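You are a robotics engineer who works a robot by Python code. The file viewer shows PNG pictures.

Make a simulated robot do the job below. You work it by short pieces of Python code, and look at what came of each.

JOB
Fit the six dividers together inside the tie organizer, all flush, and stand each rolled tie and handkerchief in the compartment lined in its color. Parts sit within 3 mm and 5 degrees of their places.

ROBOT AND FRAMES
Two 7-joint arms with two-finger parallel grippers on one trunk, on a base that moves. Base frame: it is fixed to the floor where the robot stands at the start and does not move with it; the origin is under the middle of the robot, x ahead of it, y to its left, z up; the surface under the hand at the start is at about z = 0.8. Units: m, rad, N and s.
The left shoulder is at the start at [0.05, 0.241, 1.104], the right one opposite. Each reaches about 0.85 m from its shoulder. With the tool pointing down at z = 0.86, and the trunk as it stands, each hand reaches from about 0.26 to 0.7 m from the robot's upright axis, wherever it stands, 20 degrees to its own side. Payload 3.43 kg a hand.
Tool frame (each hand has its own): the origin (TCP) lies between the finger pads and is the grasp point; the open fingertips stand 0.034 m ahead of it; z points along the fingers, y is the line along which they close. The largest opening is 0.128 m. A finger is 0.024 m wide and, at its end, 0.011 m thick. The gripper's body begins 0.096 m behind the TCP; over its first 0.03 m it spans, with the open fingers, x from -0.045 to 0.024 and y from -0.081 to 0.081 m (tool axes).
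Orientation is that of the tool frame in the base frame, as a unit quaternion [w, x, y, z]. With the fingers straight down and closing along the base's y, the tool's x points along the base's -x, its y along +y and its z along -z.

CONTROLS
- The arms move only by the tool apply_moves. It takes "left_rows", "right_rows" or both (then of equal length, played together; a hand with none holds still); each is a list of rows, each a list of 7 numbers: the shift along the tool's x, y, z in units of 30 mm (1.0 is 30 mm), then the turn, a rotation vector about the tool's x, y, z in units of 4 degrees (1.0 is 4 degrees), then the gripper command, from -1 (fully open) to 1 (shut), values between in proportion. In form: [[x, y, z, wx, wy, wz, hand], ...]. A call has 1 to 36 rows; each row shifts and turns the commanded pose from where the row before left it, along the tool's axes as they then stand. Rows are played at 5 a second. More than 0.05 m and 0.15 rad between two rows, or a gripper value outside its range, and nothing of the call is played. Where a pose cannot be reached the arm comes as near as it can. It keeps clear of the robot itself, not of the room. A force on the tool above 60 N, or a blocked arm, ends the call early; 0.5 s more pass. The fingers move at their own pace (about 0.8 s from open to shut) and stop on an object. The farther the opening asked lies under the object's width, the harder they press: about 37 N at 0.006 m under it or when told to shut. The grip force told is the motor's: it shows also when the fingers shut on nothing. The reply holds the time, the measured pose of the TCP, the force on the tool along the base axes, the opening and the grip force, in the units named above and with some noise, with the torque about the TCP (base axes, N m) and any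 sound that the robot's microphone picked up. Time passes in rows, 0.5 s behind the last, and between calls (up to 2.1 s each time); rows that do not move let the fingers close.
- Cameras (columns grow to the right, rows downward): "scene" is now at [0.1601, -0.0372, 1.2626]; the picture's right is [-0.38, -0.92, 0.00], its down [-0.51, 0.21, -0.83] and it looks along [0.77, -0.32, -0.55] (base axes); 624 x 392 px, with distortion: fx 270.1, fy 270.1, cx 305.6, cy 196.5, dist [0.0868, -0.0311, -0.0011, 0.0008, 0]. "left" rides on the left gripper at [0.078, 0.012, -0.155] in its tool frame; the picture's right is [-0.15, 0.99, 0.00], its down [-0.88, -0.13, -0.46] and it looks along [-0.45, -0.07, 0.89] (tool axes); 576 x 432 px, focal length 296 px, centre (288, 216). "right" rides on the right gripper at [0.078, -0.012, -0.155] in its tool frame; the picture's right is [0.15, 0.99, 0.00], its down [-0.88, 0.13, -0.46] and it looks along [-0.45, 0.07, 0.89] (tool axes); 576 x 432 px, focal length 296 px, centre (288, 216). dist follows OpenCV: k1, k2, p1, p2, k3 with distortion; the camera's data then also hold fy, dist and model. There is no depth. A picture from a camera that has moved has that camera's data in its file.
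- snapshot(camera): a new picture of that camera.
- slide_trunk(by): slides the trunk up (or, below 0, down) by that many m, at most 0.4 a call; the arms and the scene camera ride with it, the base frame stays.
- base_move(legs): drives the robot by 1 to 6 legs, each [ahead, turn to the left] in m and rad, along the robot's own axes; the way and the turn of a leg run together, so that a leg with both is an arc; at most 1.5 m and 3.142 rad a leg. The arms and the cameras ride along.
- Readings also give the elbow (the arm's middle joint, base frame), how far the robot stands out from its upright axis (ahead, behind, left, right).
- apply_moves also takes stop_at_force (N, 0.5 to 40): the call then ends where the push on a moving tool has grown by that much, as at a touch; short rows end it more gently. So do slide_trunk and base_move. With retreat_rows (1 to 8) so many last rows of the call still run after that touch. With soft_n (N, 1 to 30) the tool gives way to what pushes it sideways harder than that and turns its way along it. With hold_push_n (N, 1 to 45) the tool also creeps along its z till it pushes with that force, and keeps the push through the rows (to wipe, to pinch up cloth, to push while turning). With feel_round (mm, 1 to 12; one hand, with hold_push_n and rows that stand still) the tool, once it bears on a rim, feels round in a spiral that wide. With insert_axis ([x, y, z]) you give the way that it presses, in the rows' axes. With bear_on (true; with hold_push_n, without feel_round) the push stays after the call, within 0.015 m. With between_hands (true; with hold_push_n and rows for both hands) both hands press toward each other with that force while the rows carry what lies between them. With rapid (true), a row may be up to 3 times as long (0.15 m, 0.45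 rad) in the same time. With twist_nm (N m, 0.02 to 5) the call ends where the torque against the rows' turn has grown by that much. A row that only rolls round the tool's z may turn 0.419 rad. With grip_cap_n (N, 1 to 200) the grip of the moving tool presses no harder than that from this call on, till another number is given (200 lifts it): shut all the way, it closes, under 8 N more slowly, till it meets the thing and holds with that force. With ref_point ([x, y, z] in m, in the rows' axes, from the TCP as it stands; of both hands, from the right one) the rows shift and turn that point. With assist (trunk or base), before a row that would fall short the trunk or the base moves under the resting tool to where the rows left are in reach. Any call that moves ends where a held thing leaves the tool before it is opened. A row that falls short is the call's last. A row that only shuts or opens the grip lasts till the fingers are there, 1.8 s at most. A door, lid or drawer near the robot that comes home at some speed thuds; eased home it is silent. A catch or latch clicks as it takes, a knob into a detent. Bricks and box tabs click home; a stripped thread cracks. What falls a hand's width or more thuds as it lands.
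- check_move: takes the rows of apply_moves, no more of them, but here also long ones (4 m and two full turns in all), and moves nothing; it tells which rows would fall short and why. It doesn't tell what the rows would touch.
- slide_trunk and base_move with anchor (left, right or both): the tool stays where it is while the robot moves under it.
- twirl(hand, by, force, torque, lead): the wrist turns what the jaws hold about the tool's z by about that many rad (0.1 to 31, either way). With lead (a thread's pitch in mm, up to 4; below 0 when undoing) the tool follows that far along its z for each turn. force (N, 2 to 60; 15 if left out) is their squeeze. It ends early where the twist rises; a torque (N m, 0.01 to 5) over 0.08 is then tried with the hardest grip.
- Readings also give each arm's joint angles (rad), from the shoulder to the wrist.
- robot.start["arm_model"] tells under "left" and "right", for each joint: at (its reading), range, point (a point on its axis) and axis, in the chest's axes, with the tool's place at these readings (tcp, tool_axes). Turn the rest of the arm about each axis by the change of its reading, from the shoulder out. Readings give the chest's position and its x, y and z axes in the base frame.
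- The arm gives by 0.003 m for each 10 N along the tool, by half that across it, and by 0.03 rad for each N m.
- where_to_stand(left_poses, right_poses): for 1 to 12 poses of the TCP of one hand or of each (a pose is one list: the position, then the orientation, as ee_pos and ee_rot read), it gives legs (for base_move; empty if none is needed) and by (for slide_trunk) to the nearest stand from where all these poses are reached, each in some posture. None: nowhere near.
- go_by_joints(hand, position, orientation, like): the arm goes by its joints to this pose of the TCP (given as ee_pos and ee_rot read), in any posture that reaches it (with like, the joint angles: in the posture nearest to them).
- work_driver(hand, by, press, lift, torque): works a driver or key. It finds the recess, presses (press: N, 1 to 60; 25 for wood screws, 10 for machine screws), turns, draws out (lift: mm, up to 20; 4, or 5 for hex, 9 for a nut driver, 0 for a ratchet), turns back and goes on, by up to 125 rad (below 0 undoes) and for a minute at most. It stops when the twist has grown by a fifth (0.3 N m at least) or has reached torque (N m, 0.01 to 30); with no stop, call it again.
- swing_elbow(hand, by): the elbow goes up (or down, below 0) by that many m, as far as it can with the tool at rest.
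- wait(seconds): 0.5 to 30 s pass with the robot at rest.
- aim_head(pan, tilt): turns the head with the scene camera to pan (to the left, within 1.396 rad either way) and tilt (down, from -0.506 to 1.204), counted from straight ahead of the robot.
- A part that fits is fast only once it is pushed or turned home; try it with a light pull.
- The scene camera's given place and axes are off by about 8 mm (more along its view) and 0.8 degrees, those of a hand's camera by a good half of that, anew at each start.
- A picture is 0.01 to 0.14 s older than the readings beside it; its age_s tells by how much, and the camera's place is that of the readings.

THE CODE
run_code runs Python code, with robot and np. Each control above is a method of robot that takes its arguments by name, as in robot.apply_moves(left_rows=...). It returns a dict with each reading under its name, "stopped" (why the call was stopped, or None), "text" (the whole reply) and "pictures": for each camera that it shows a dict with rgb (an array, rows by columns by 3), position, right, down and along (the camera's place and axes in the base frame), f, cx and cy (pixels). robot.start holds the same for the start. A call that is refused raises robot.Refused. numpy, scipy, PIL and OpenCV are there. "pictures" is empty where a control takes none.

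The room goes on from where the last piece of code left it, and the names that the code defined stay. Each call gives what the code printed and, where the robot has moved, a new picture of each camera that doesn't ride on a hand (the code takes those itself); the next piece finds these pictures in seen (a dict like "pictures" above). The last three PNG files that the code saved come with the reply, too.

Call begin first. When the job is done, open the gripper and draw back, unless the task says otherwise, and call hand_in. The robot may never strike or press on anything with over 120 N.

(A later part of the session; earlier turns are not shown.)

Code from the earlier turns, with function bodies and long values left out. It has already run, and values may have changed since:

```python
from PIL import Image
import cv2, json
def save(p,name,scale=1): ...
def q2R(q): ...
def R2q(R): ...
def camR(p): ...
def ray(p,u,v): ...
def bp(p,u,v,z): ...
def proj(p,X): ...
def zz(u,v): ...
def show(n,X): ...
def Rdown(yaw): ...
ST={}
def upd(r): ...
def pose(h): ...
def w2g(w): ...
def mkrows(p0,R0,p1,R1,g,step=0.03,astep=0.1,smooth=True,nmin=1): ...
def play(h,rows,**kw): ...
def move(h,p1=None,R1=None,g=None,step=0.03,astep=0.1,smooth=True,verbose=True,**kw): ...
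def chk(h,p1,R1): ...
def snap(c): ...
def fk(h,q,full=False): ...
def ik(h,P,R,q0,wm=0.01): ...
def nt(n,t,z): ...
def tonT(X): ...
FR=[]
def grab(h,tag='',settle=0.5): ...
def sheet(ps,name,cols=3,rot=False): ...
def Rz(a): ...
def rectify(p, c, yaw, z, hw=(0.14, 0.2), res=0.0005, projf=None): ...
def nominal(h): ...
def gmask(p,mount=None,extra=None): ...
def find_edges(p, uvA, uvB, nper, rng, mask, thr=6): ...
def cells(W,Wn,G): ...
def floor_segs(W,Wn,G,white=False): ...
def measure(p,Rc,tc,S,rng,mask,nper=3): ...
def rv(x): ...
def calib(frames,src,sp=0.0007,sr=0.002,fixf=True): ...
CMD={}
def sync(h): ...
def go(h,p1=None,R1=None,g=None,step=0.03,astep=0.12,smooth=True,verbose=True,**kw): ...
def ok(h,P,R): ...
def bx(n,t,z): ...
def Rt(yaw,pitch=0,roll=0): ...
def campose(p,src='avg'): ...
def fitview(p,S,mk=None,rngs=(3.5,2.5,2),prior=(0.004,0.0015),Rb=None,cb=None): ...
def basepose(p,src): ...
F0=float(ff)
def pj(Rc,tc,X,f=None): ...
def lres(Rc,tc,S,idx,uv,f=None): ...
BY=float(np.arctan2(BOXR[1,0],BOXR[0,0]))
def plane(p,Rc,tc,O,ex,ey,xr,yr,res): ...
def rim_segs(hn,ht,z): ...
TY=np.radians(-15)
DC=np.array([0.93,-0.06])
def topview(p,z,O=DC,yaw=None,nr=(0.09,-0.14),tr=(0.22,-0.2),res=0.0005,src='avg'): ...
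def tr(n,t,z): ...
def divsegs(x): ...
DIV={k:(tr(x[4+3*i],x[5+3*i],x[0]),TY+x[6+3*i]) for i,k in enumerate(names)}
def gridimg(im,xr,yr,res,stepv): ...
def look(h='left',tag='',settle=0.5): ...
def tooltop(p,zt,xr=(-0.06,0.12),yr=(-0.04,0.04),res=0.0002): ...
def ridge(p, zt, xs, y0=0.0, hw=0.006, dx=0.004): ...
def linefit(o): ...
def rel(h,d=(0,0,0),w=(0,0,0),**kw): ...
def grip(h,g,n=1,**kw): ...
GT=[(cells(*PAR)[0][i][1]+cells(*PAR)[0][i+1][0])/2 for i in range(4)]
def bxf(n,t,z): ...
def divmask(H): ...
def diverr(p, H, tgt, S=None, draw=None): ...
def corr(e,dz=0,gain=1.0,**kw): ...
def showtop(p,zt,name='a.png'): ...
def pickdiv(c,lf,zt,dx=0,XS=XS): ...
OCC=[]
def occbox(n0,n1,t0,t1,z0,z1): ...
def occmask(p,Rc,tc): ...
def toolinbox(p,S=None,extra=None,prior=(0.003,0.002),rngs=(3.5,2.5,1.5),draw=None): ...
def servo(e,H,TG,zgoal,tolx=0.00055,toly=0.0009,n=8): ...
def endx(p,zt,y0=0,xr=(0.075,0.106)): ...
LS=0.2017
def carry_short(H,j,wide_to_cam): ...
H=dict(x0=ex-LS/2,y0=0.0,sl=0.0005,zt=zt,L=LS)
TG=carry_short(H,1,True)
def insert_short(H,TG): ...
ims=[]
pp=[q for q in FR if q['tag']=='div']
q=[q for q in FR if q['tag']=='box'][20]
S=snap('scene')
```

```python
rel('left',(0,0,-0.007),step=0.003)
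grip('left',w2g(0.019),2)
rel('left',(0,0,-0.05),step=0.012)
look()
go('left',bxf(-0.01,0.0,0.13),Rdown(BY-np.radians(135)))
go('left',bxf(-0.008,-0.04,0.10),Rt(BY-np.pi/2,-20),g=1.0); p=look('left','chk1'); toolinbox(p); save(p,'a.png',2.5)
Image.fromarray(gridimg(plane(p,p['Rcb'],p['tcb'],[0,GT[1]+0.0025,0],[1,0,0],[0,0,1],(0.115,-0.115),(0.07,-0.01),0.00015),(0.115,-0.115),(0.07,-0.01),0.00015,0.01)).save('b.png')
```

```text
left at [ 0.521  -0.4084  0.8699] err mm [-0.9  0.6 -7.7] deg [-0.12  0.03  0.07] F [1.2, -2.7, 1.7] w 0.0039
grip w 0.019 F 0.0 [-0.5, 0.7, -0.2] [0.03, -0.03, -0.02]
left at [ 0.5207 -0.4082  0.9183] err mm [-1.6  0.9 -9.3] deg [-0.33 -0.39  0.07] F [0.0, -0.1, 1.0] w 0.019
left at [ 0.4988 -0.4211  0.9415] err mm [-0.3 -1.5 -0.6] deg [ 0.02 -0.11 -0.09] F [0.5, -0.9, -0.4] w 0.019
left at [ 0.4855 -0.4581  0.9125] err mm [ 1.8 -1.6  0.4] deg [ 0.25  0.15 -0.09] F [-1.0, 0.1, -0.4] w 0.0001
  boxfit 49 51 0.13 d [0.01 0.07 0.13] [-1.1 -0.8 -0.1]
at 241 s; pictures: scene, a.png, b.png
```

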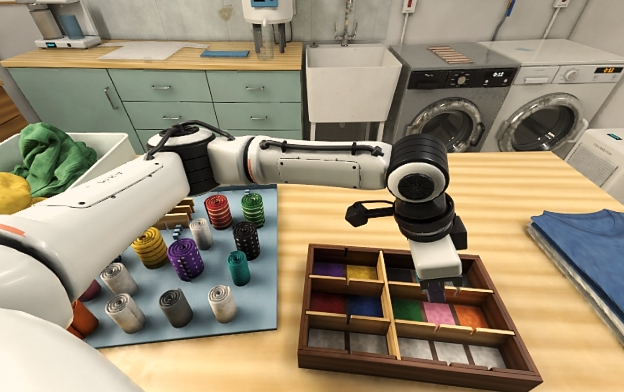

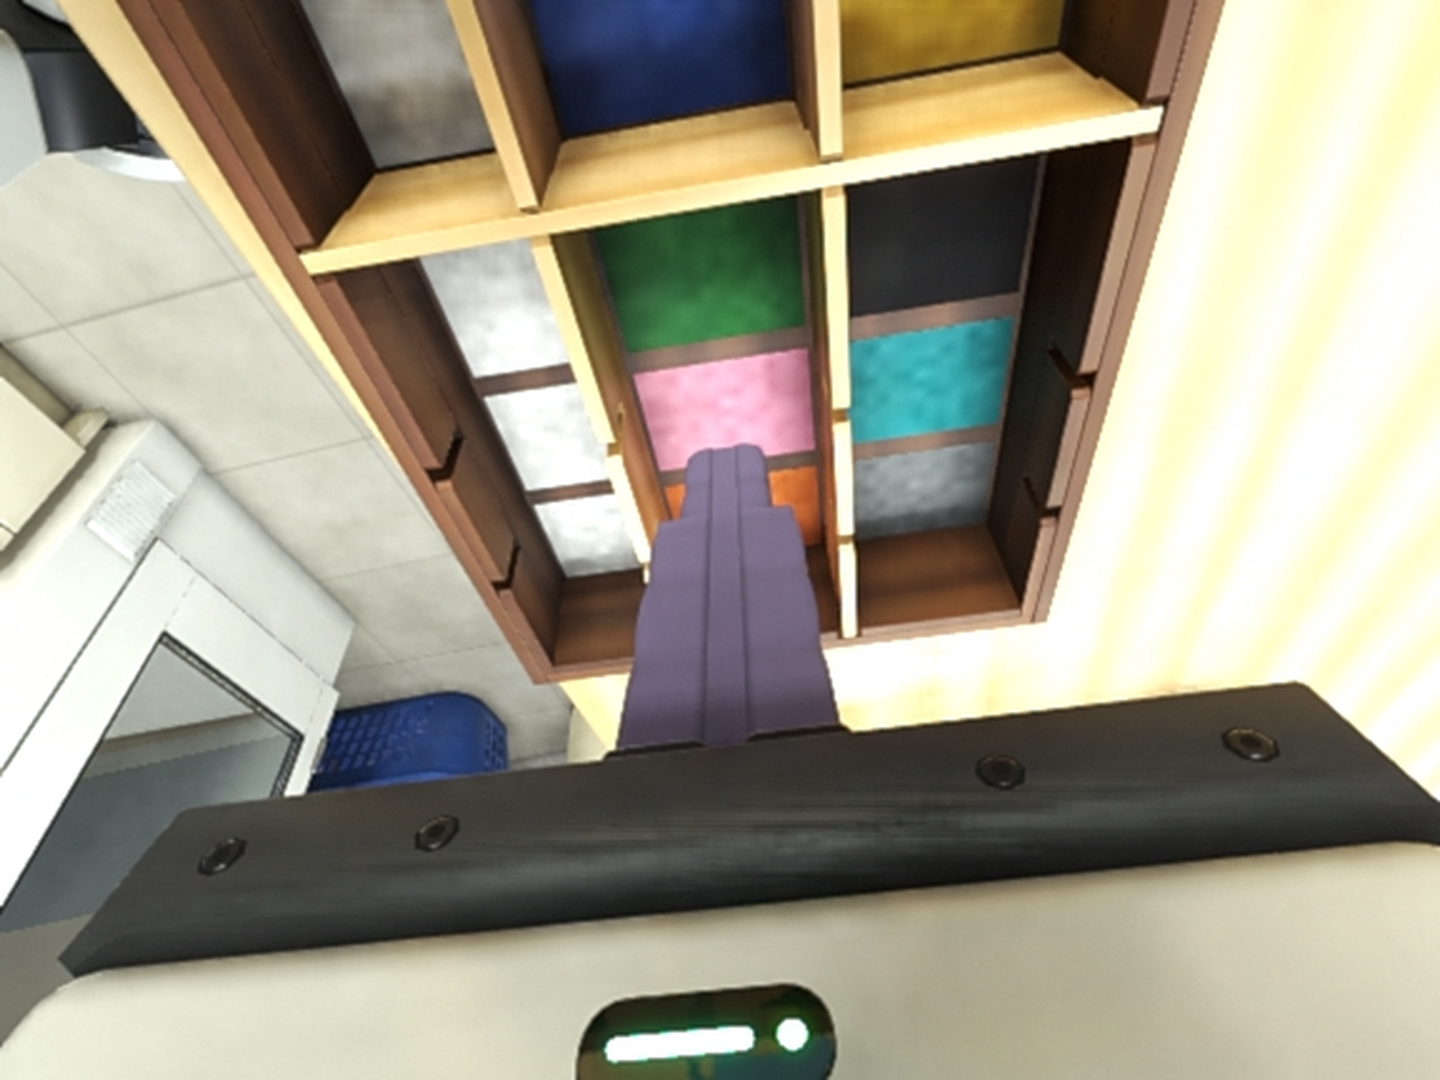

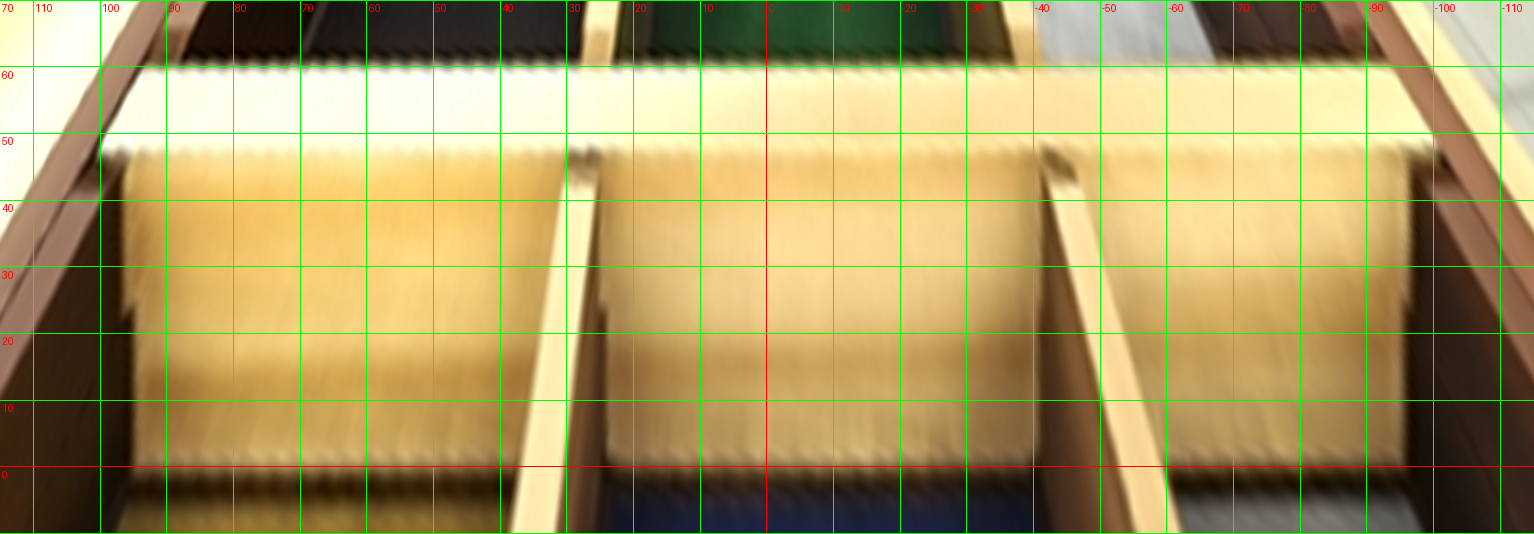

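```python
OCC.append(occbox(-0.1,0.1,GT[1]-.0025,GT[1]+.0025,0,0.047))
look()
go('left',bxf(0.03,0.05,0.21),Rdown(BY),verbose=False)
n1=len(FR)
for yw,pt,rl,n,t,z in [(0,0,0,-0.18,0.0,1.06),(0,0,0,-0.18,0.12,1.08),(60,0,0,-0.18,0.05,1.05),(0,0,0,-0.25,0.03,1.04)]:
    R=Rt(TY+np.radians(yw),pt,rl); P=tr(n,t,z)
    if not ok('left',P,R): continue
    go('left',P,R); p=look('left','tray'); print(ST['left_joint angles'],ST['left_elbow'])
TV=FR[n1:]
sheet([cv2.resize(p['rgb'],None,fx=1.5,fy=1.5,interpolation=cv2.INTER_CUBIC) for p in TV],'a.png',cols=2)
```

```text
left at [ 0.7513 -0.0088  1.0597] err mm [-4.8  4.6 -0.3] deg [-0.24 -0.08  0.07] F [0.0, -0.2, 0.5] w 0.0001
[1.635, 1.845, -1.148, 2.016, 1.778, -2.009, 0.927] [0.6322, 0.2367, 1.1603]
left at [0.7867 0.0983 1.0802] err mm [-0.5 -4.2  0.2] deg [-0.11  0.01  0.18] F [0.6, 0.7, 0.2] w 0.0001
[1.33, 2.103, -0.956, 1.808, 1.798, -1.93, 0.494] [0.57, 0.2756, 1.2083]
left at [0.7694 0.037  1.048 ] err mm [ 0.3  2.1 -2. ] deg [-0.02 -0.26 -0.18] F [-0.5, -0.4, -0.1] w 0.0001
[0.932, 2.182, -0.841, 1.963, 1.96, -1.595, 1.672] [0.5677, 0.2568, 1.269]
left at [0.6973 0.0335 1.0393] err mm [ 1.  -0.2 -0.7] deg [0.14 0.21 0.18] F [0.8, 0.6, -0.2] w 0.0001
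[1.162, 2.248, -0.927, 2.238, 1.967, -1.66, 0.799] [0.5363, 0.2848, 1.2416]
at 257 s; pictures: scene, a.png
```

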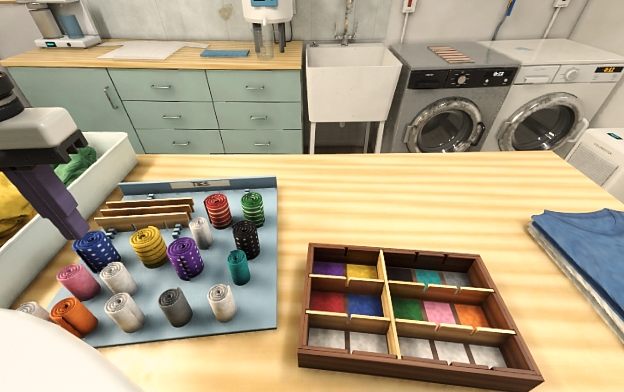

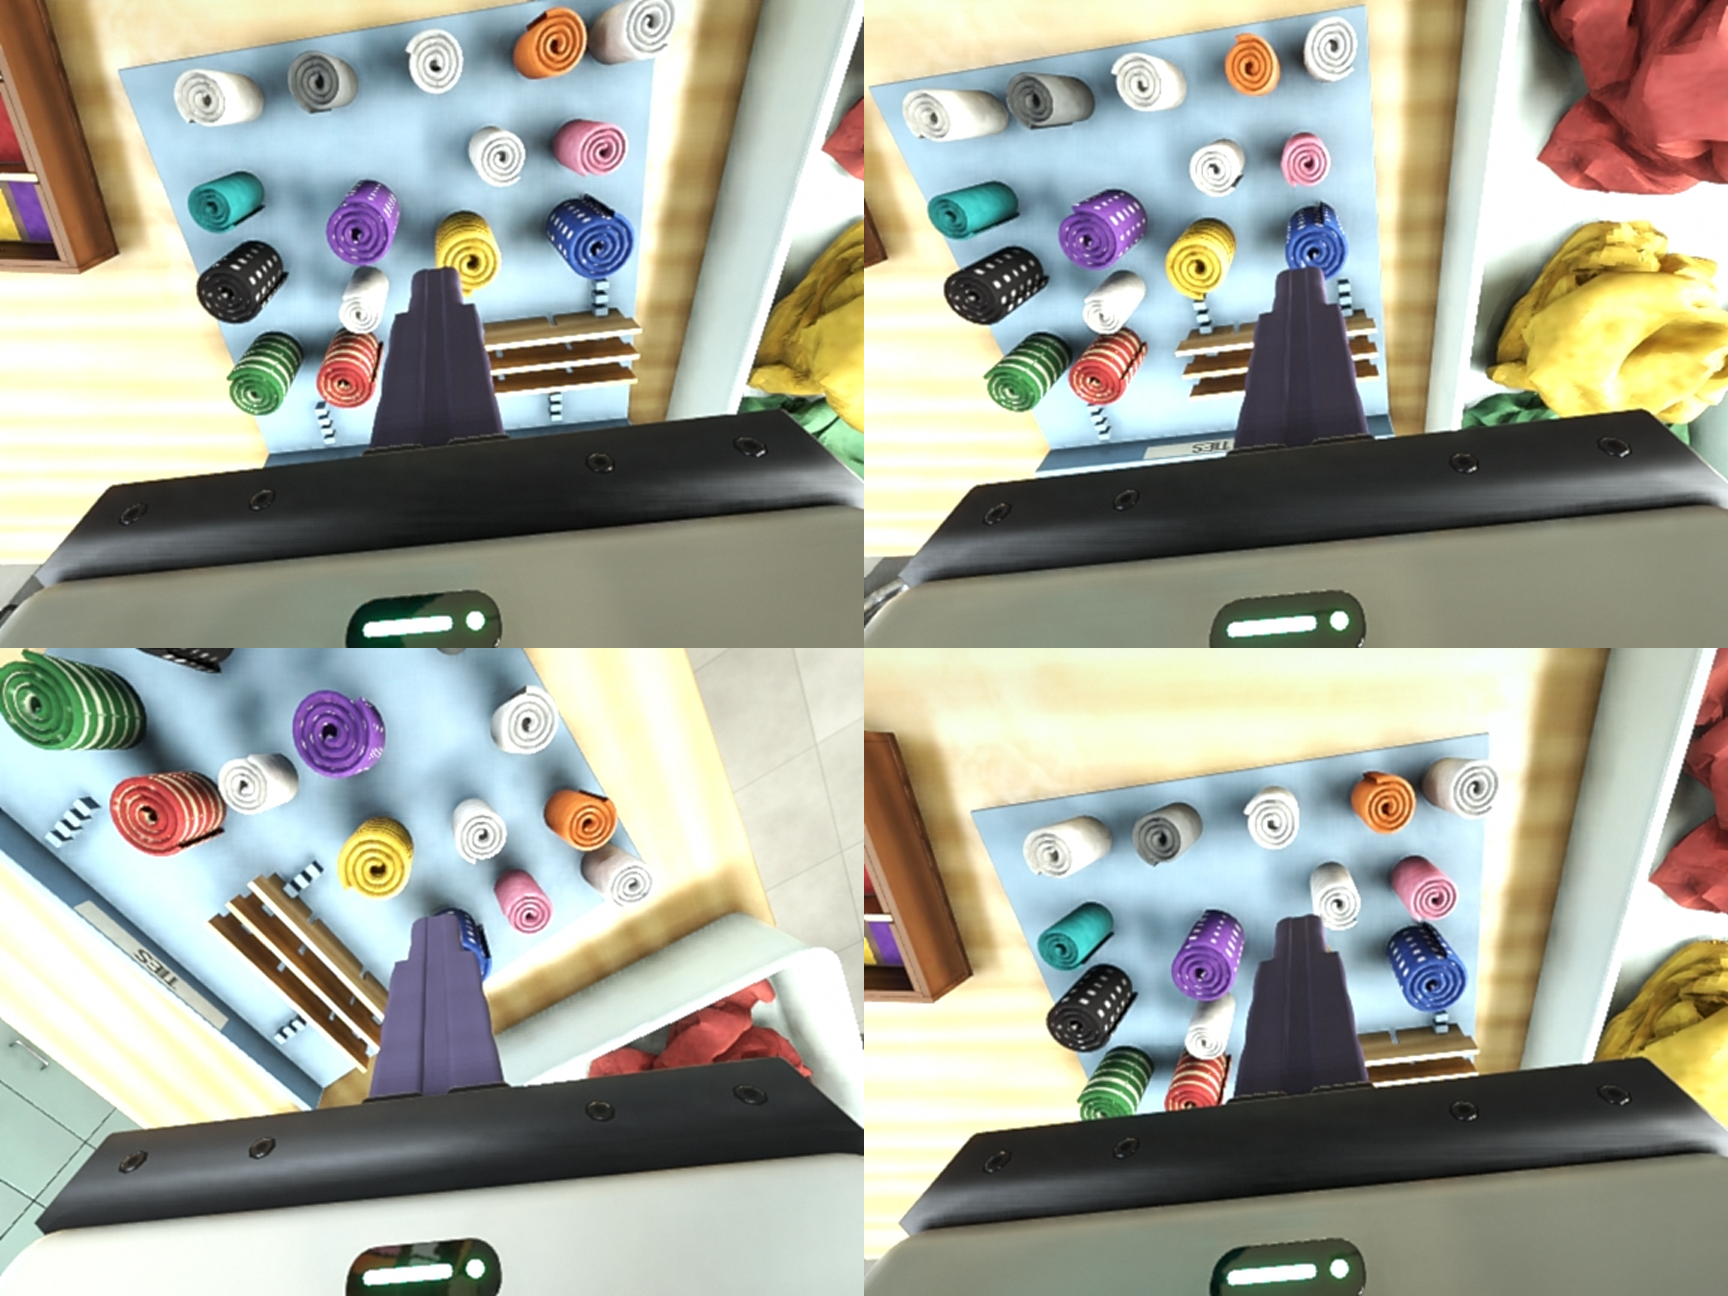

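```python
def rayw(p,u,v):
    Rc,tc=campose(p); d=Rc@np.array([(u-288)/F0,(v-216)/F0,1]); return tc,d/np.linalg.norm(d)
def triang(rs):
    A=sum(np.eye(3)-np.outer(d,d) for o,d in rs); b=sum((np.eye(3)-np.outer(d,d))@o for o,d in rs); X=np.linalg.solve(A,b)
    return X,max(np.linalg.norm(np.cross(X-o,d)) for o,d in rs)
obs=[dict(w1=(207,101),gray=(319,82),w2=(438,62),orange=(560,43),w3=(650,22),w4=(504,158),pink=(605,150),teal=(212,209),purple=(355,235),yellow=(474,260),blue=(607,247),black=(226,294),w5=(362,314),green=(255,391),red=(341,384)),
dict(w1=(929,118),gray=(1034,101),w2=(1141,85),orange=(1251,67),w3=(1332,48),w4=(1212,170),pink=(1306,163),teal=(949,215),purple=(1087,239),yellow=(1199,263),blue=(1319,252),black=(972,293),w5=(1103,313),green=(1009,386),red=(1096,380)),
dict(w2=(527,721),orange=(593,823),w3=(632,884),w4=(483,836),pink=(529,913),purple=(328,732),yellow=(375,868),w5=(240,786),green=(35,704),red=(149,812)),
dict(w1=(1049,855),gray=(1158,841),w2=(1274,824),orange=(1390,806),w3=(1476,787),w4=(1338,909),pink=(1436,898),teal=(1060,946),purple=(1203,970),blue=(1433,986),black=(1075,1026),w5=(1207,1041))]
offs=[(0,0),(864,0),(0,648),(864,648)]
def totr(X): return Rz(TY).T@(X-np.r_[DC,0])
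ROLL0={}
for k in obs[0]:
    X,er=triang([rayw(p,(o[k][0]-f[0])/1.5,(o[k][1]-f[1])/1.5) for p,o,f in zip(TV,obs,offs) if k in o]); ROLL0[k]=X
    print('%7s'%k,X,'tray',totr(X),'err %.1f'%(er*1e3))
for z in[0.8,0.88,0.9,0.92,0.94]:
    out=[]
    for i,pts in[(0,[(848,0),(737,410)]),(1,[(1497,0),(1453,420)]),(3,[(1705,650),(1590,1055)])]:
        for u,v in pts:
            o,d=rayw(TV[i],(u-offs[i][0])/1.5,(v-offs[i][1])/1.5); X=totr(o+d*(z-o[2])/d[2]); out.append(X[:2].round(3))
    print(z,*out)
```

```text
w1 [ 0.6151 -0.1226  0.8842] tray [-0.288  -0.142   0.8842] err 2.0
   gray [ 0.6365 -0.047   0.8827] tray [-0.2869 -0.0634  0.8827] err 1.7
     w2 [0.6581 0.0296 0.8786] tray [-0.2858  0.0162  0.8786] err 2.3
 orange [0.6792 0.1071 0.8822] tray [-0.2855  0.0965  0.8822] err 1.4
     w3 [0.6916 0.164  0.8786] tray [-0.2882  0.1547  0.8786] err 1.1
     w4 [0.7303 0.0497 0.888 ] tray [-0.2213  0.0542  0.888 ] err 1.6
   pink [0.755  0.118  0.8795] tray [-0.2151  0.1266  0.8795] err 2.0
   teal [ 0.6761 -0.1658  0.877 ] tray [-0.2178 -0.1679  0.877 ] err 1.7
 purple [ 0.7386 -0.0729  0.8789] tray [-0.1815 -0.062   0.8789] err 2.6
 yellow [0.7945 0.0019 0.8802] tray [-0.1469  0.0248  0.8802] err 2.7
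   blue [0.8211 0.0991 0.8903] tray [-0.1464  0.1255  0.8903] err 3.7
  black [ 0.7377 -0.1891  0.8892] tray [-0.1524 -0.1745  0.8892] err 1.9
     w5 [ 0.8035 -0.1044  0.8744] tray [-0.1107 -0.0757  0.8744] err 3.3
  green [ 0.8289 -0.2235  0.89  ] tray [-0.0553 -0.1841  0.89  ] err 3.4
    red [ 0.8593 -0.1526  0.8763] tray [-0.0444 -0.1077  0.8763] err 1.2
0.8 [-0.285  0.338] [0.109 0.316] [-0.306  0.296] [0.123 0.265] [-0.35   0.348] [0.02  0.318]
0.88 [-0.282  0.276] [0.038 0.258] [-0.298  0.265] [0.054 0.24 ] [-0.346  0.287] [-0.049  0.262]
0.9 [-0.281  0.26 ] [0.02  0.244] [-0.296  0.258] [0.036 0.233] [-0.345  0.271] [-0.067  0.248]
0.92 [-0.28   0.245] [0.002 0.23 ] [-0.294  0.25 ] [0.019 0.227] [-0.343  0.256] [-0.084  0.234]
0.94 [-0.279  0.23 ] [-0.016  0.215] [-0.292  0.242] [0.002 0.221] [-0.342  0.24 ] [-0.102  0.22 ]
at 257 s; pictures: none, as the robot has not moved
```

```python
XS3=np.arange(0.026,0.090,0.005)
def pick_short(k):
    c,a=DIV[k]; Rg=Rdown(a+np.pi/2); OFF=0.005
    go('left',c+Rg[:,0]*OFF+[0,0,0.11],Rg,g=w2g(0.019),verbose=False)
    look()
    go('left',c+Rg[:,0]*OFF+[0,0,0.048],Rg,step=0.02)
    p=look(); zt=CMD['left'][0][2]-c[2]
    lf,_=linefit(ridge(p,zt,XS3)); ex=endx(p,zt,lf[0]); print(lf,ex)
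    assert abs(lf[0])<0.004 and abs(ex-0.096)<0.005
    zt,lf,p=pickdiv(c,lf,zt,dx=ex-0.097,XS=XS3)
    ex=endx(p,zt); print('end',ex,'width',ridge(p,zt,XS3)[:,2].mean())
    return dict(x0=ex-0.0001-LS/2,y0=0.0,sl=0.0005,zt=zt,L=LS)
H=pick_short('S3'); pA=FR[-1]
P,R=CMD['left']; go('left',[P[0],P[1],0.975],step=0.02); pB=look(); print('end',endx(pB,H['zt']))
TG=carry_short(H,0,False)
p=look(); e=diverr(p,H,TG,draw='b.png'); print(endx(p,H['zt']))
sheet([tooltop(q,H['zt'],yr=(-0.015,0.015),res=0.00012) for q in(pA,pB,p)],'a.png',cols=1)
```

```text
left at [0.9009 0.0173 0.906 ] err mm [ 2.5 -0.6  0.9] deg [ 0.09  0.07 -0.17] F [0.6, -0.4, 0.2] w 0.0192
[ 0.0025 -0.0036] 0.0951580149806141
left at [0.8988 0.0206 0.8618] err mm [-1.1  1.4 -1.3] deg [0.03 0.05 0.31] F [0.3, 0.7, 0.9] w 0.0192
zt 0.004591351079389461 [-0.0002  0.0041]
grip w 0.0043 F 36.8 [0.3, 0.8, 0.4] [-0.02, 0.0, -0.02]
left at [0.8984 0.0192 0.8859] err mm [-0.9 -0.7 -0.8] deg [ 0.04 -0.01  0.03] F [0.3, -0.1, -1.1] w 0.0043
[-0.     -0.0006] [0.4, 0.1, -0.5] [0.02, 0.03, -0.01]
end 0.09806802227142004 width 0.004947315842219844
left at [0.8975 0.0189 0.9746] err mm [-0.8 -1.1 -0.4] deg [-0.13  0.03  0.  ] F [-0.4, -0.9, 0.1] w 0.0043
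end 0.09798284867451768
left at [ 0.5424 -0.338   0.9611] err mm [-2.2  3.1  1.1] deg [-0.34  0.08 -0.09] F [-0.4, 0.9, -0.3] w 0.0043
left at [ 0.546  -0.3434  0.9201] err mm [ 1.4 -2.3  0.4] deg [0.   0.   0.03] F [0.3, 0.1, 0.3] w 0.0043
  boxfit 40 40 0.08 d [ 0.12  0.02 -0.05] [0.2 0.2 0.1]
  err mm: along -1.69 across -0.48 | ends across -0.38 -0.58 | bottom z 55.7 55.5 | yaw 0.06 roll 0.13 deg
0.09781621048352947
at 279 s; pictures: scene, b.png, a.png
```

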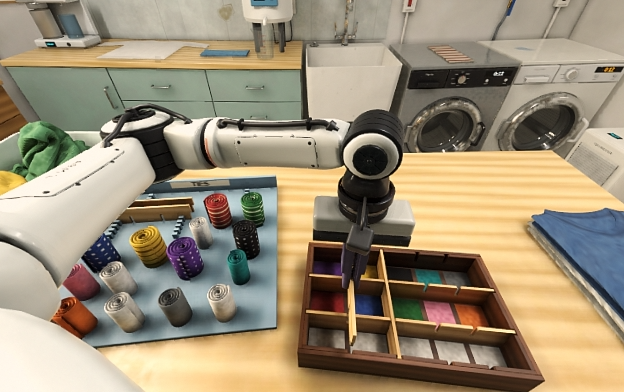

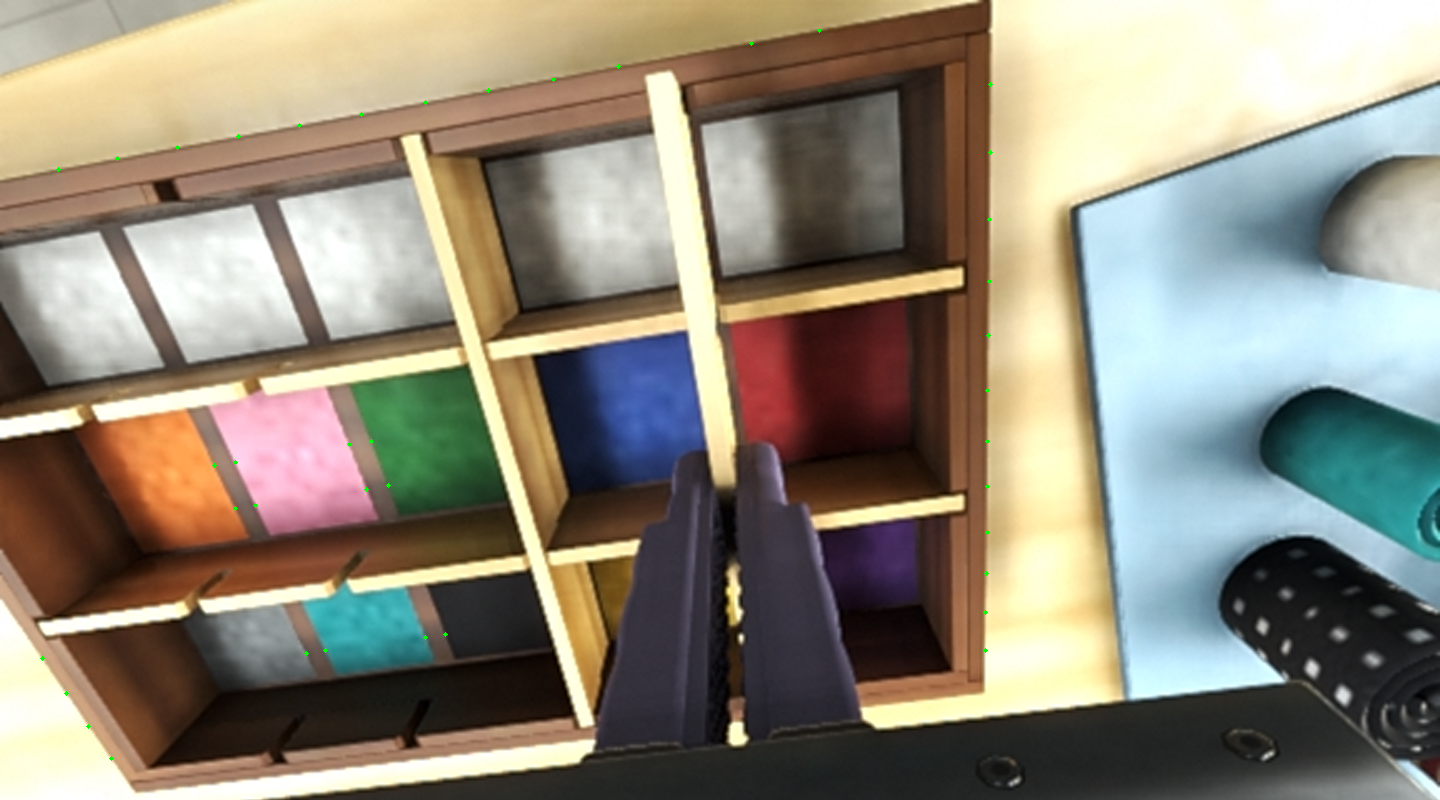

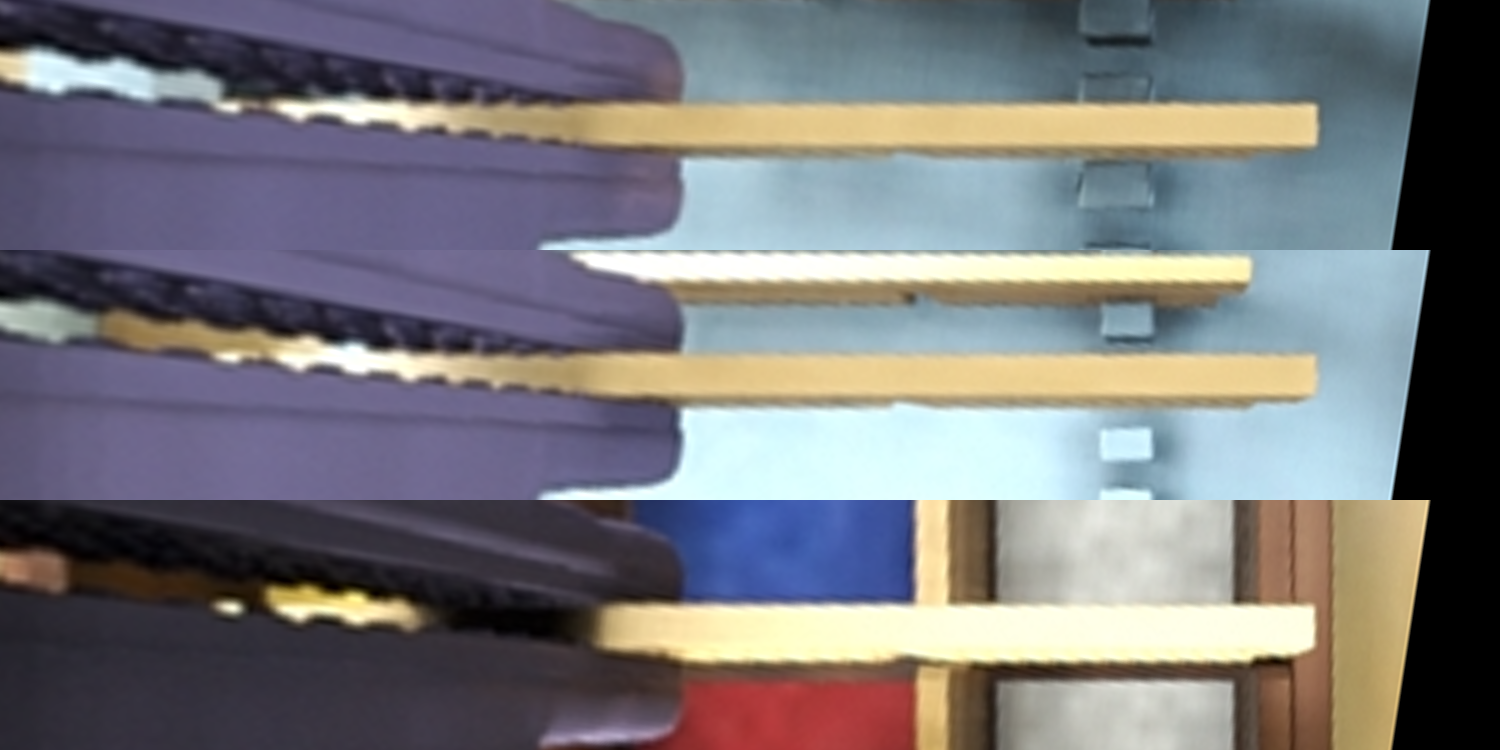

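```python
H['x0']=0.0978-LS/2
print(insert_short(H,TG)); save(FR[-1],'a.png',2)
```

```text
boxfit 40 40 0.09 d [ 0.14  0.   -0.06] [0.3 0.  0.2]
  err mm: along -1.86 across -0.64 | ends across -0.50 -0.78 | bottom z 56.0 55.8 | yaw 0.08 roll 0.14 deg
  boxfit 41 41 0.09 d [ 0.12 -0.02  0.  ] [0.5 0.4 0.9]
  err mm: along -0.19 across -0.71 | ends across -0.57 -0.86 | bottom z 50.5 50.3 | yaw 0.08 roll 0.13 deg
left at [ 0.5429 -0.3413  0.9034] err mm [-0.6  1.  -0.9] deg [-0.04 -0.06  0.08] F [0.7, -0.8, -0.2] w 0.0043
  boxfit 37 37 0.07 d [ 0.1   0.07 -0.05] [0.6 0.4 1.1]
  err mm: along 0.17 across 0.05 | ends across 0.21 -0.10 | bottom z 40.1 39.8 | yaw 0.09 roll 0.16 deg
[0.2, 0.4, -0.9] [0.01, -0.01, -0.03]
left at [ 0.5445 -0.3414  0.8917] err mm [0.7 0.1 1. ] deg [-0.06  0.01  0.04] F [0.0, -0.2, -0.3] w 0.0043
  boxfit 35 35 0.07 d [ 0.11  0.05 -0.01] [ 0.4 -0.5  0.6]
  err mm: along -0.21 across -0.02 | ends across 0.11 -0.15 | bottom z 27.3 27.0 | yaw 0.07 roll 0.11 deg
[0.1, 0.3, -1.1] [0.03, -0.03, 0.0]
left at [ 0.544  -0.341   0.8773] err mm [-0.4 -0.1  1.1] deg [-0.02 -0.03  0.17] F [-0.1, 0.1, -0.1] w 0.0043
  boxfit 31 31 0.07 d [0.05 0.   0.06] [ 0.5 -0.2  0.5]
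  err mm: along -0.01 across 0.44 | ends across 0.50 0.38 | bottom z 12.7 12.6 | yaw 0.03 roll 0.10 deg
[0.7, 0.9, -0.8] [0.01, -0.05, -0.02]
STOPPED: stopped in row 15 (left hand): the force on the tool changed by as much as was asked; the commanded pose now lies on the row's line, as far along as the tool got
left at [ 0.5445 -0.3402  0.8657] err mm [0.3 0.4 6.5] deg [-0.2  -0.1  -0.02] F [0.4, 0.5, 0.2] w 0.0043
  boxfit 29 29 0.08 d [ 0.08 -0.03 -0.01] [-0.2 -0.5  0.9]
  err mm: along -0.20 across 0.37 | ends across 0.50 0.24 | bottom z 1.9 2.5 | yaw 0.07 roll 0.06 deg
[-0.2, -0.4, 1.8] [-0.08, -0.11, -0.02]
False
at 293 s; pictures: scene, a.png
```

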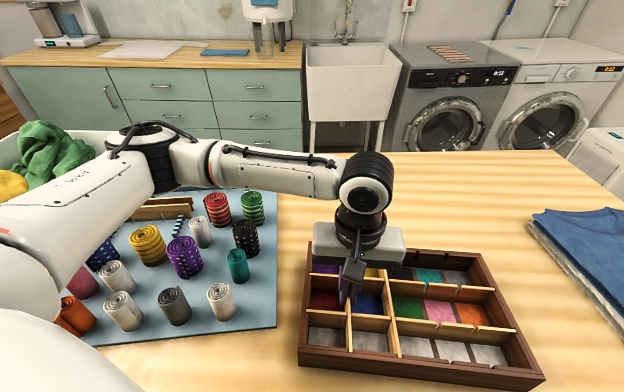

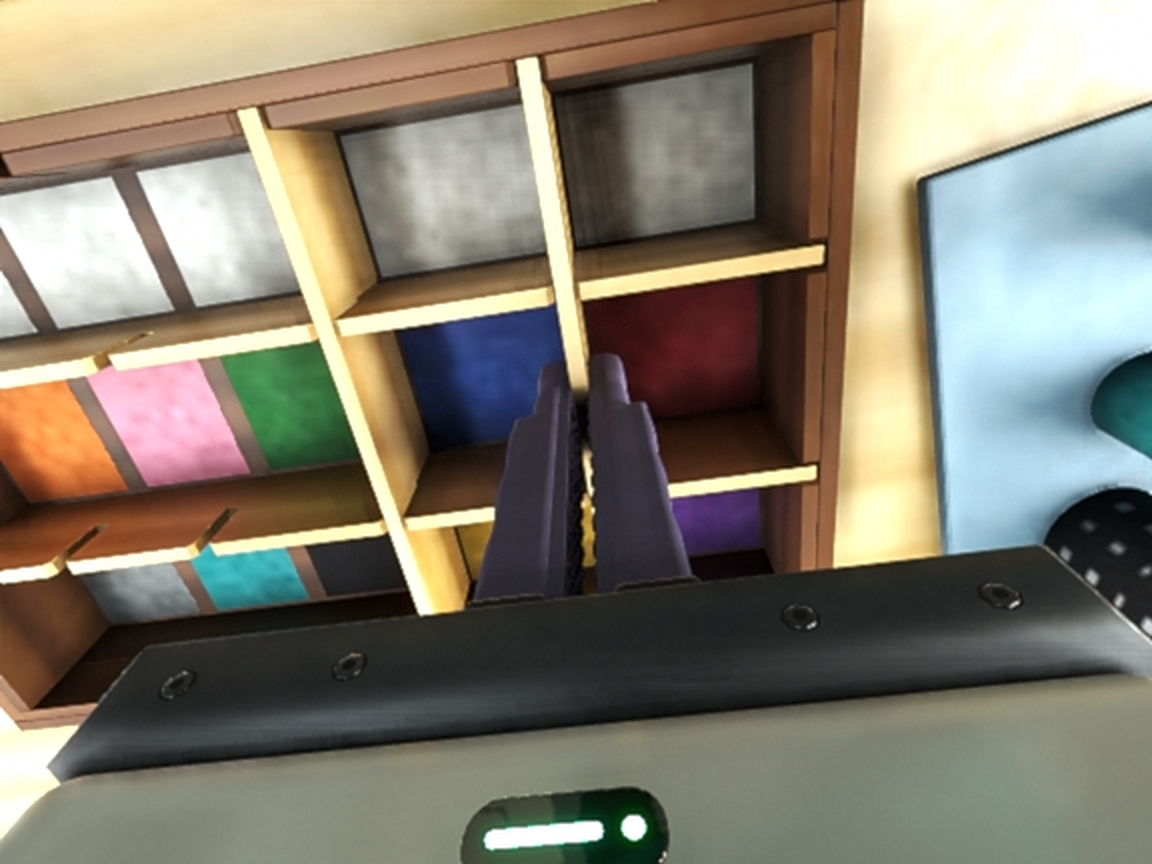

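```python
def release_div():
    grip('left',w2g(0.019),2)
    rel('left',(0,0,-0.05),step=0.012,verbose=False)
    look(); P,R=CMD['left']; go('left',[P[0],P[1],0.98],verbose=False)
release_div()
OCC.append(occbox(-0.1,0.1,GT[0]-.0025,GT[0]+.0025,0,0.047))
go('left',[0.75,-0.2,0.99],Rdown(BY+0.8),step=0.035,verbose=False)
H=pick_short('S2'); pA=FR[-1]
TG=carry_short(H,3,True)
p=look(); e=diverr(p,H,TG,draw='b.png'); print(endx(p,H['zt']))
sheet([tooltop(q,H['zt'],yr=(-0.015,0.015),res=0.00012) for q in(pA,p)],'a.png',cols=1)
```

```text
grip w 0.0191 F 0.0 [-0.3, 1.0, 0.6] [0.0, 0.01, 0.02]
left at [0.9251 0.0084 0.9057] err mm [-0.2 -1.9  0.6] deg [-0.05  0.25 -0.01] F [0.8, 0.3, 0.4] w 0.0191
[-0.0005 -0.0003] 0.09362793110521889
left at [0.9277 0.0099 0.8642] err mm [ 0.7 -1.7  1.1] deg [0.03 0.08 0.02] F [0.4, 0.3, 0.4] w 0.0191
zt 0.007362993320407019 [ 0.0007 -0.0011]
grip w 0.0039 F 37.3 [0.1, 0.7, 0.2] [0.05, 0.0, 0.04]
left at [0.928  0.013  0.8879] err mm [ 0.6  2.5 -1.5] deg [-0.02 -0.11 -0.1 ] F [-0.7, 0.8, -1.2] w 0.0039
[ 0.     -0.0014] [-0.2, 0.1, -0.1] [0.02, -0.01, 0.02]
end 0.09664803991262383 width 0.005017916604458491
left at [ 0.4667 -0.5236  0.9587] err mm [ 0.6 -1.9 -1.3] deg [-0.1  -0.45  0.16] F [0.2, -0.2, -0.2] w 0.0039
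left at [ 0.4647 -0.5225  0.9228] err mm [-1.4 -0.8  0.3] deg [ 0.05  0.22 -0.09] F [-0.1, 0.3, -0.4] w 0.0039
  boxfit 36 36 0.04 d [ 0.    0.03 -0.04] [-0.8 -0.5 -0.1]
  err mm: along -1.24 across 1.14 | ends across 1.30 0.99 | bottom z 54.4 54.9 | yaw 0.09 roll -0.07 deg
0.09665836067103942
at 325 s; pictures: scene, b.png, a.png
```

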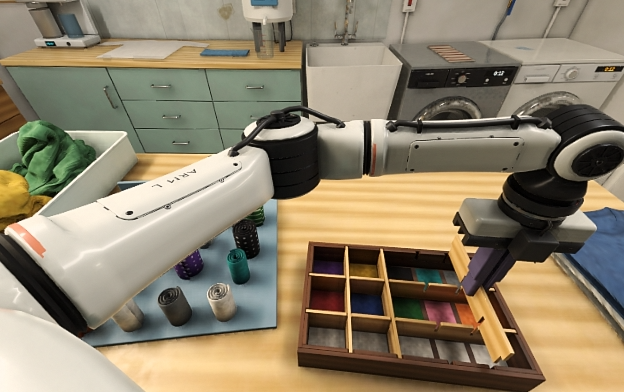

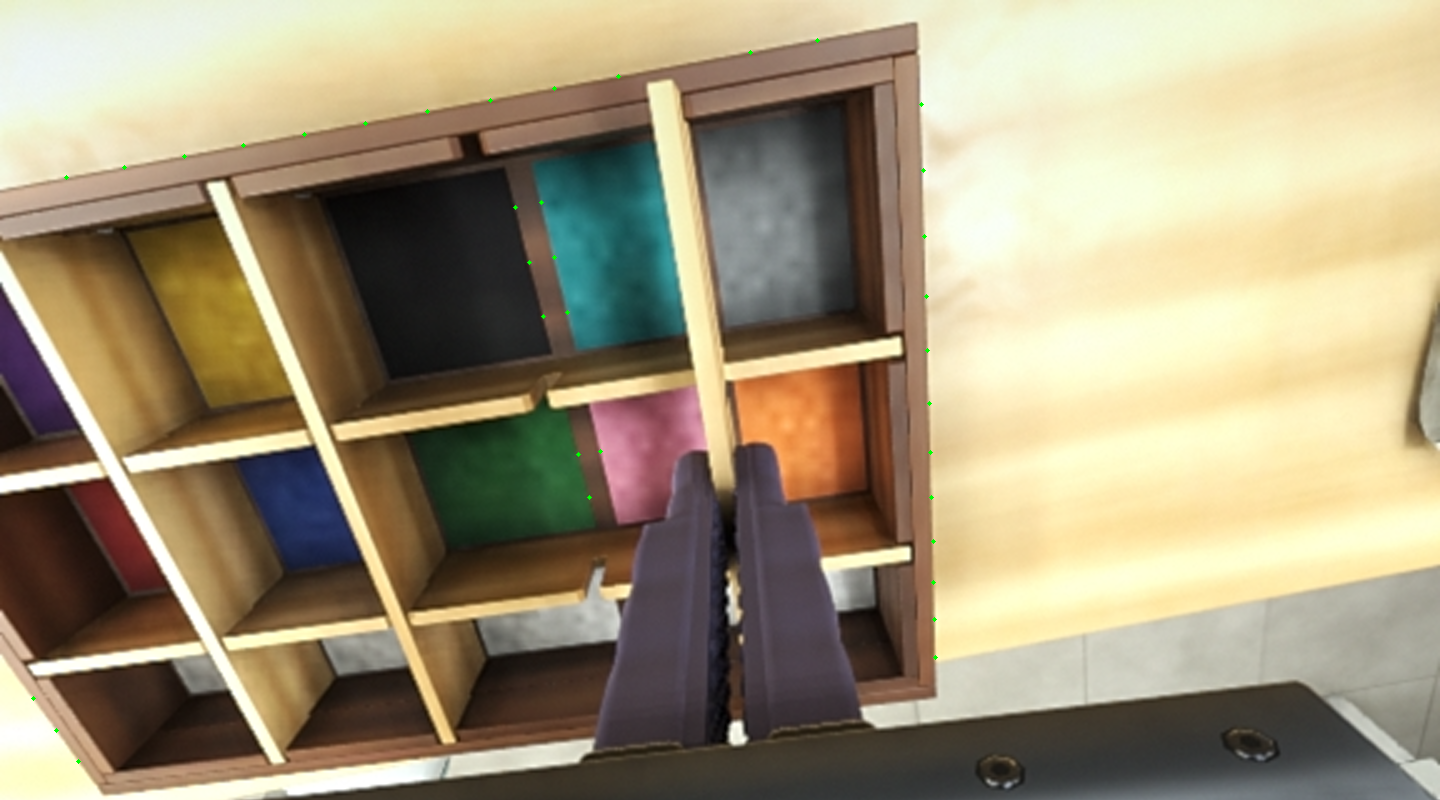

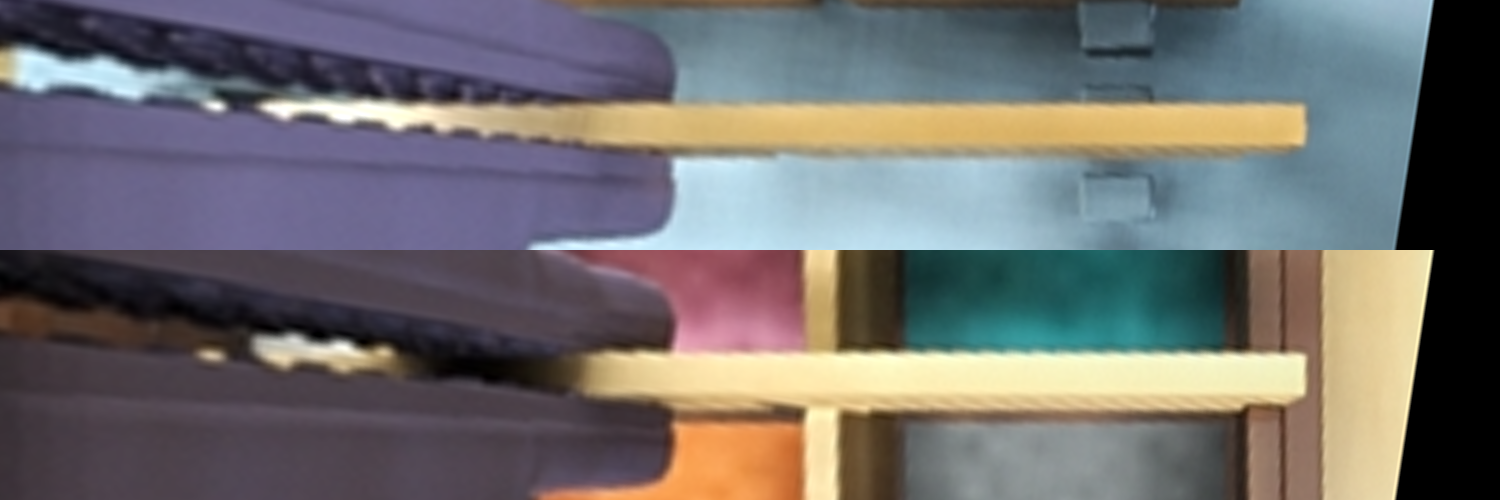

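```python
print(insert_short(H,TG)); save(FR[-1],'a.png',2); print(endx(FR[-1],H['zt']))
```

```text
boxfit 36 36 0.04 d [-0.02  0.02  0.01] [-0.9 -0.4 -0.1]
  err mm: along -1.29 across 1.17 | ends across 1.34 1.00 | bottom z 54.5 55.0 | yaw 0.10 roll -0.05 deg
  boxfit 36 36 0.06 d [-0.02 -0.05 -0.02] [ 0.4 -0.6  0. ]
  err mm: along 0.14 across 0.17 | ends across 0.32 0.02 | bottom z 49.3 49.9 | yaw 0.09 roll -0.06 deg
left at [ 0.4652 -0.5223  0.9051] err mm [-0.8 -1.1 -2. ] deg [-0.    0.04 -0.05] F [-0.3, -0.1, 0.1] w 0.0039
  boxfit 34 34 0.05 d [ 0.03 -0.02 -0.03] [-0.2 -0.3  1.1]
  err mm: along -0.24 across 0.25 | ends across 0.41 0.08 | bottom z 38.4 38.9 | yaw 0.09 roll -0.08 deg
[0.2, 0.3, -0.2] [-0.03, -0.02, 0.01]
left at [ 0.4661 -0.5217  0.8955] err mm [-0.2  0.   2.1] deg [0.06 0.08 0.06] F [0.3, 0.1, -0.6] w 0.0039
  boxfit 32 32 0.07 d [-0.03 -0.03  0.03] [-0.8 -0.1 -0.2]
  err mm: along -0.61 across -0.34 | ends across -0.15 -0.53 | bottom z 27.5 27.9 | yaw 0.11 roll -0.01 deg
[0.7, 0.5, -0.5] [0.01, 0.03, 0.02]
left at [ 0.4643 -0.5219  0.8787] err mm [-2.4 -0.3 -1.1] deg [-0.03  0.22  0.13] F [-0.3, 0.4, -1.0] w 0.0039
  boxfit 28 28 0.06 d [0.02 0.02 0.05] [0.9 0.2 0.4]
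  err mm: along 0.16 across -0.20 | ends across -0.09 -0.31 | bottom z 11.2 11.7 | yaw 0.06 roll -0.08 deg
[-0.6, -0.9, -0.2] [0.0, 0.01, 0.02]
left at [ 0.4659 -0.5206  0.8664] err mm [0.3 0.9 4.3] deg [-0.13 -0.21  0.  ] F [-1.7, 0.5, 5.4] w 0.0039
  boxfit 25 25 0.06 d [-0.   -0.04 -0.01] [ 0.4 -0.4  0.4]
  err mm: along -0.27 across -0.11 | ends across 0.07 -0.28 | bottom z -0.7 -1.1 | yaw 0.10 roll -0.05 deg
[-0.9, 2.0, 6.7] [-0.03, -0.14, 0.06]
True
0.09666877696297091
at 339 s; pictures: scene, a.png
```

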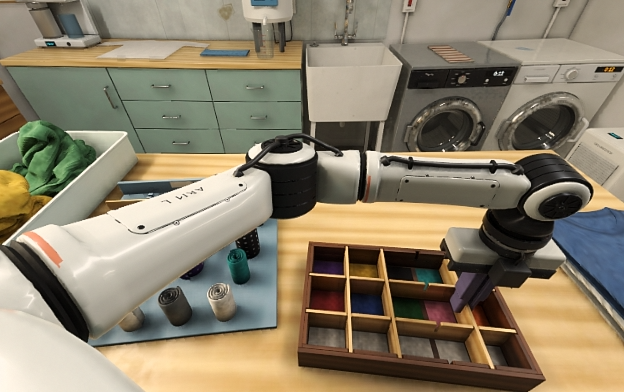

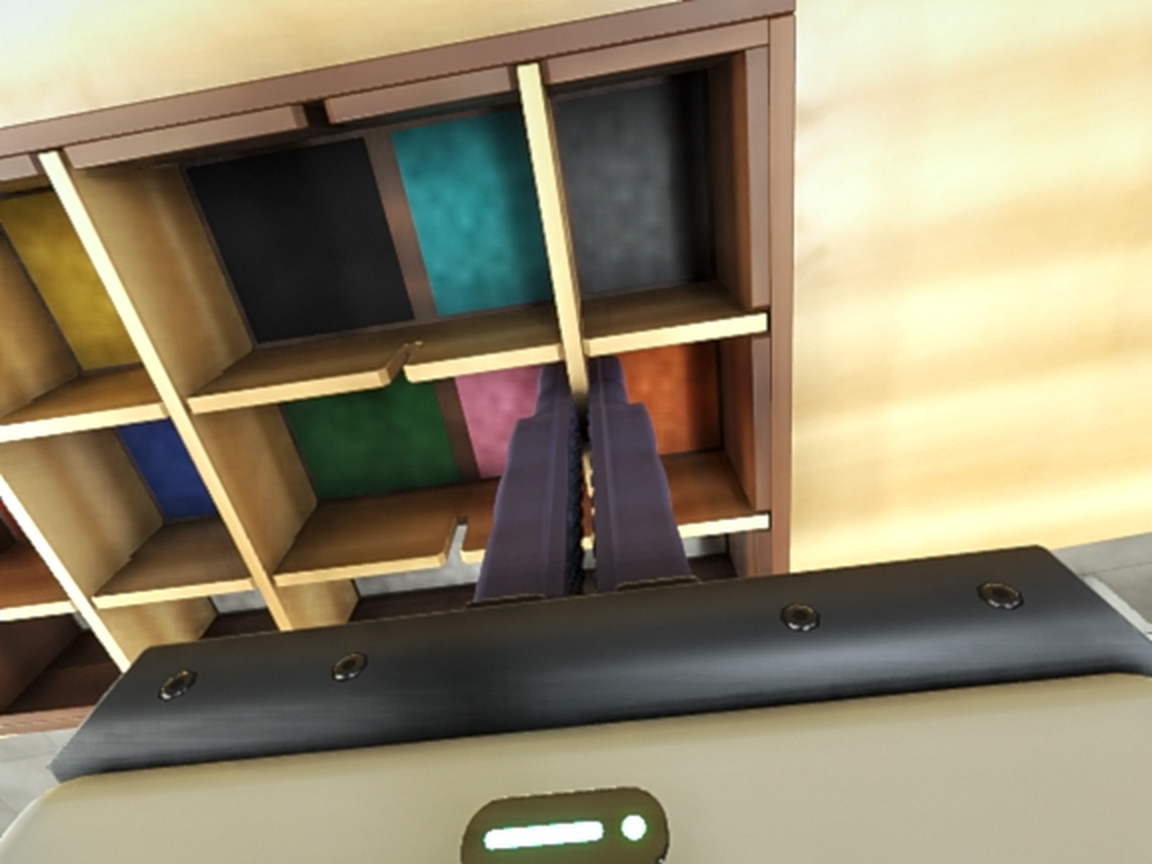

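```python
rel('left',(0,0,-0.003),step=0.003,verbose=False)
release_div()
OCC.append(occbox(-0.1,0.1,GT[3]-.0025,GT[3]+.0025,0,0.047))
go('left',bxf(0.05,0,0.18),Rdown(BY-1.2),verbose=False)
go('left',[0.75,-0.2,0.99],Rdown(BY+0.5),step=0.035,verbose=False)
H=pick_short('S1'); pA=FR[-1]
TG=carry_short(H,2,True)
p=look(); e=diverr(p,H,TG,draw='b.png'); print(endx(p,H['zt']))
sheet([tooltop(q,H['zt'],yr=(-0.015,0.015),res=0.00012) for q in(pA,p)],'a.png',cols=1)
```

```text
grip w 0.019 F 0.0 [-0.1, -0.2, -0.2] [-0.02, -0.02, 0.02]
left at [0.9514 0.0031 0.9034] err mm [-0.8  0.4 -1.7] deg [ 0.34  0.12 -0.03] F [0.1, -0.4, -0.1] w 0.019
[-0.0015 -0.0031] 0.09580366282793455
left at [0.9525 0.0053 0.8631] err mm [-0.5  0.6 -0. ] deg [ 0.08  0.02 -0.12] F [-0.1, -0.4, -0.2] w 0.019
zt 0.006827837380654067 [ 0.0003 -0.0031]
grip w 0.0041 F 36.9 [0.1, -0.3, -0.1] [-0.05, 0.0, -0.05]
left at [0.9546 0.0042 0.8886] err mm [ 0.8 -2.   0.2] deg [ 0.22 -0.01  0.1 ] F [-1.0, 0.6, 0.5] w 0.0041
[ 0.0003 -0.0032] [-0.6, -0.1, -0.3] [0.05, 0.0, 0.04]
end 0.09918807879141228 width 0.004713476610021732
left at [ 0.4849 -0.4698  0.9582] err mm [-2.7  1.2 -1.8] deg [-0.19 -0.31  0.03] F [0.0, 0.4, -0.1] w 0.0041
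left at [ 0.4879 -0.471   0.9228] err mm [0.3 0.  0.8] deg [ 0.14  0.09 -0.31] F [0.5, 0.3, -0.3] w 0.0041
  boxfit 34 34 0.06 d [-0.04  0.08 -0.02] [ 0.4  0.5 -0.1]
  err mm: along 1.00 across -1.01 | ends across -0.39 -1.63 | bottom z 55.1 55.8 | yaw 0.35 roll 0.05 deg
0.09923588256617505
at 377 s; pictures: scene, b.png, a.png
```

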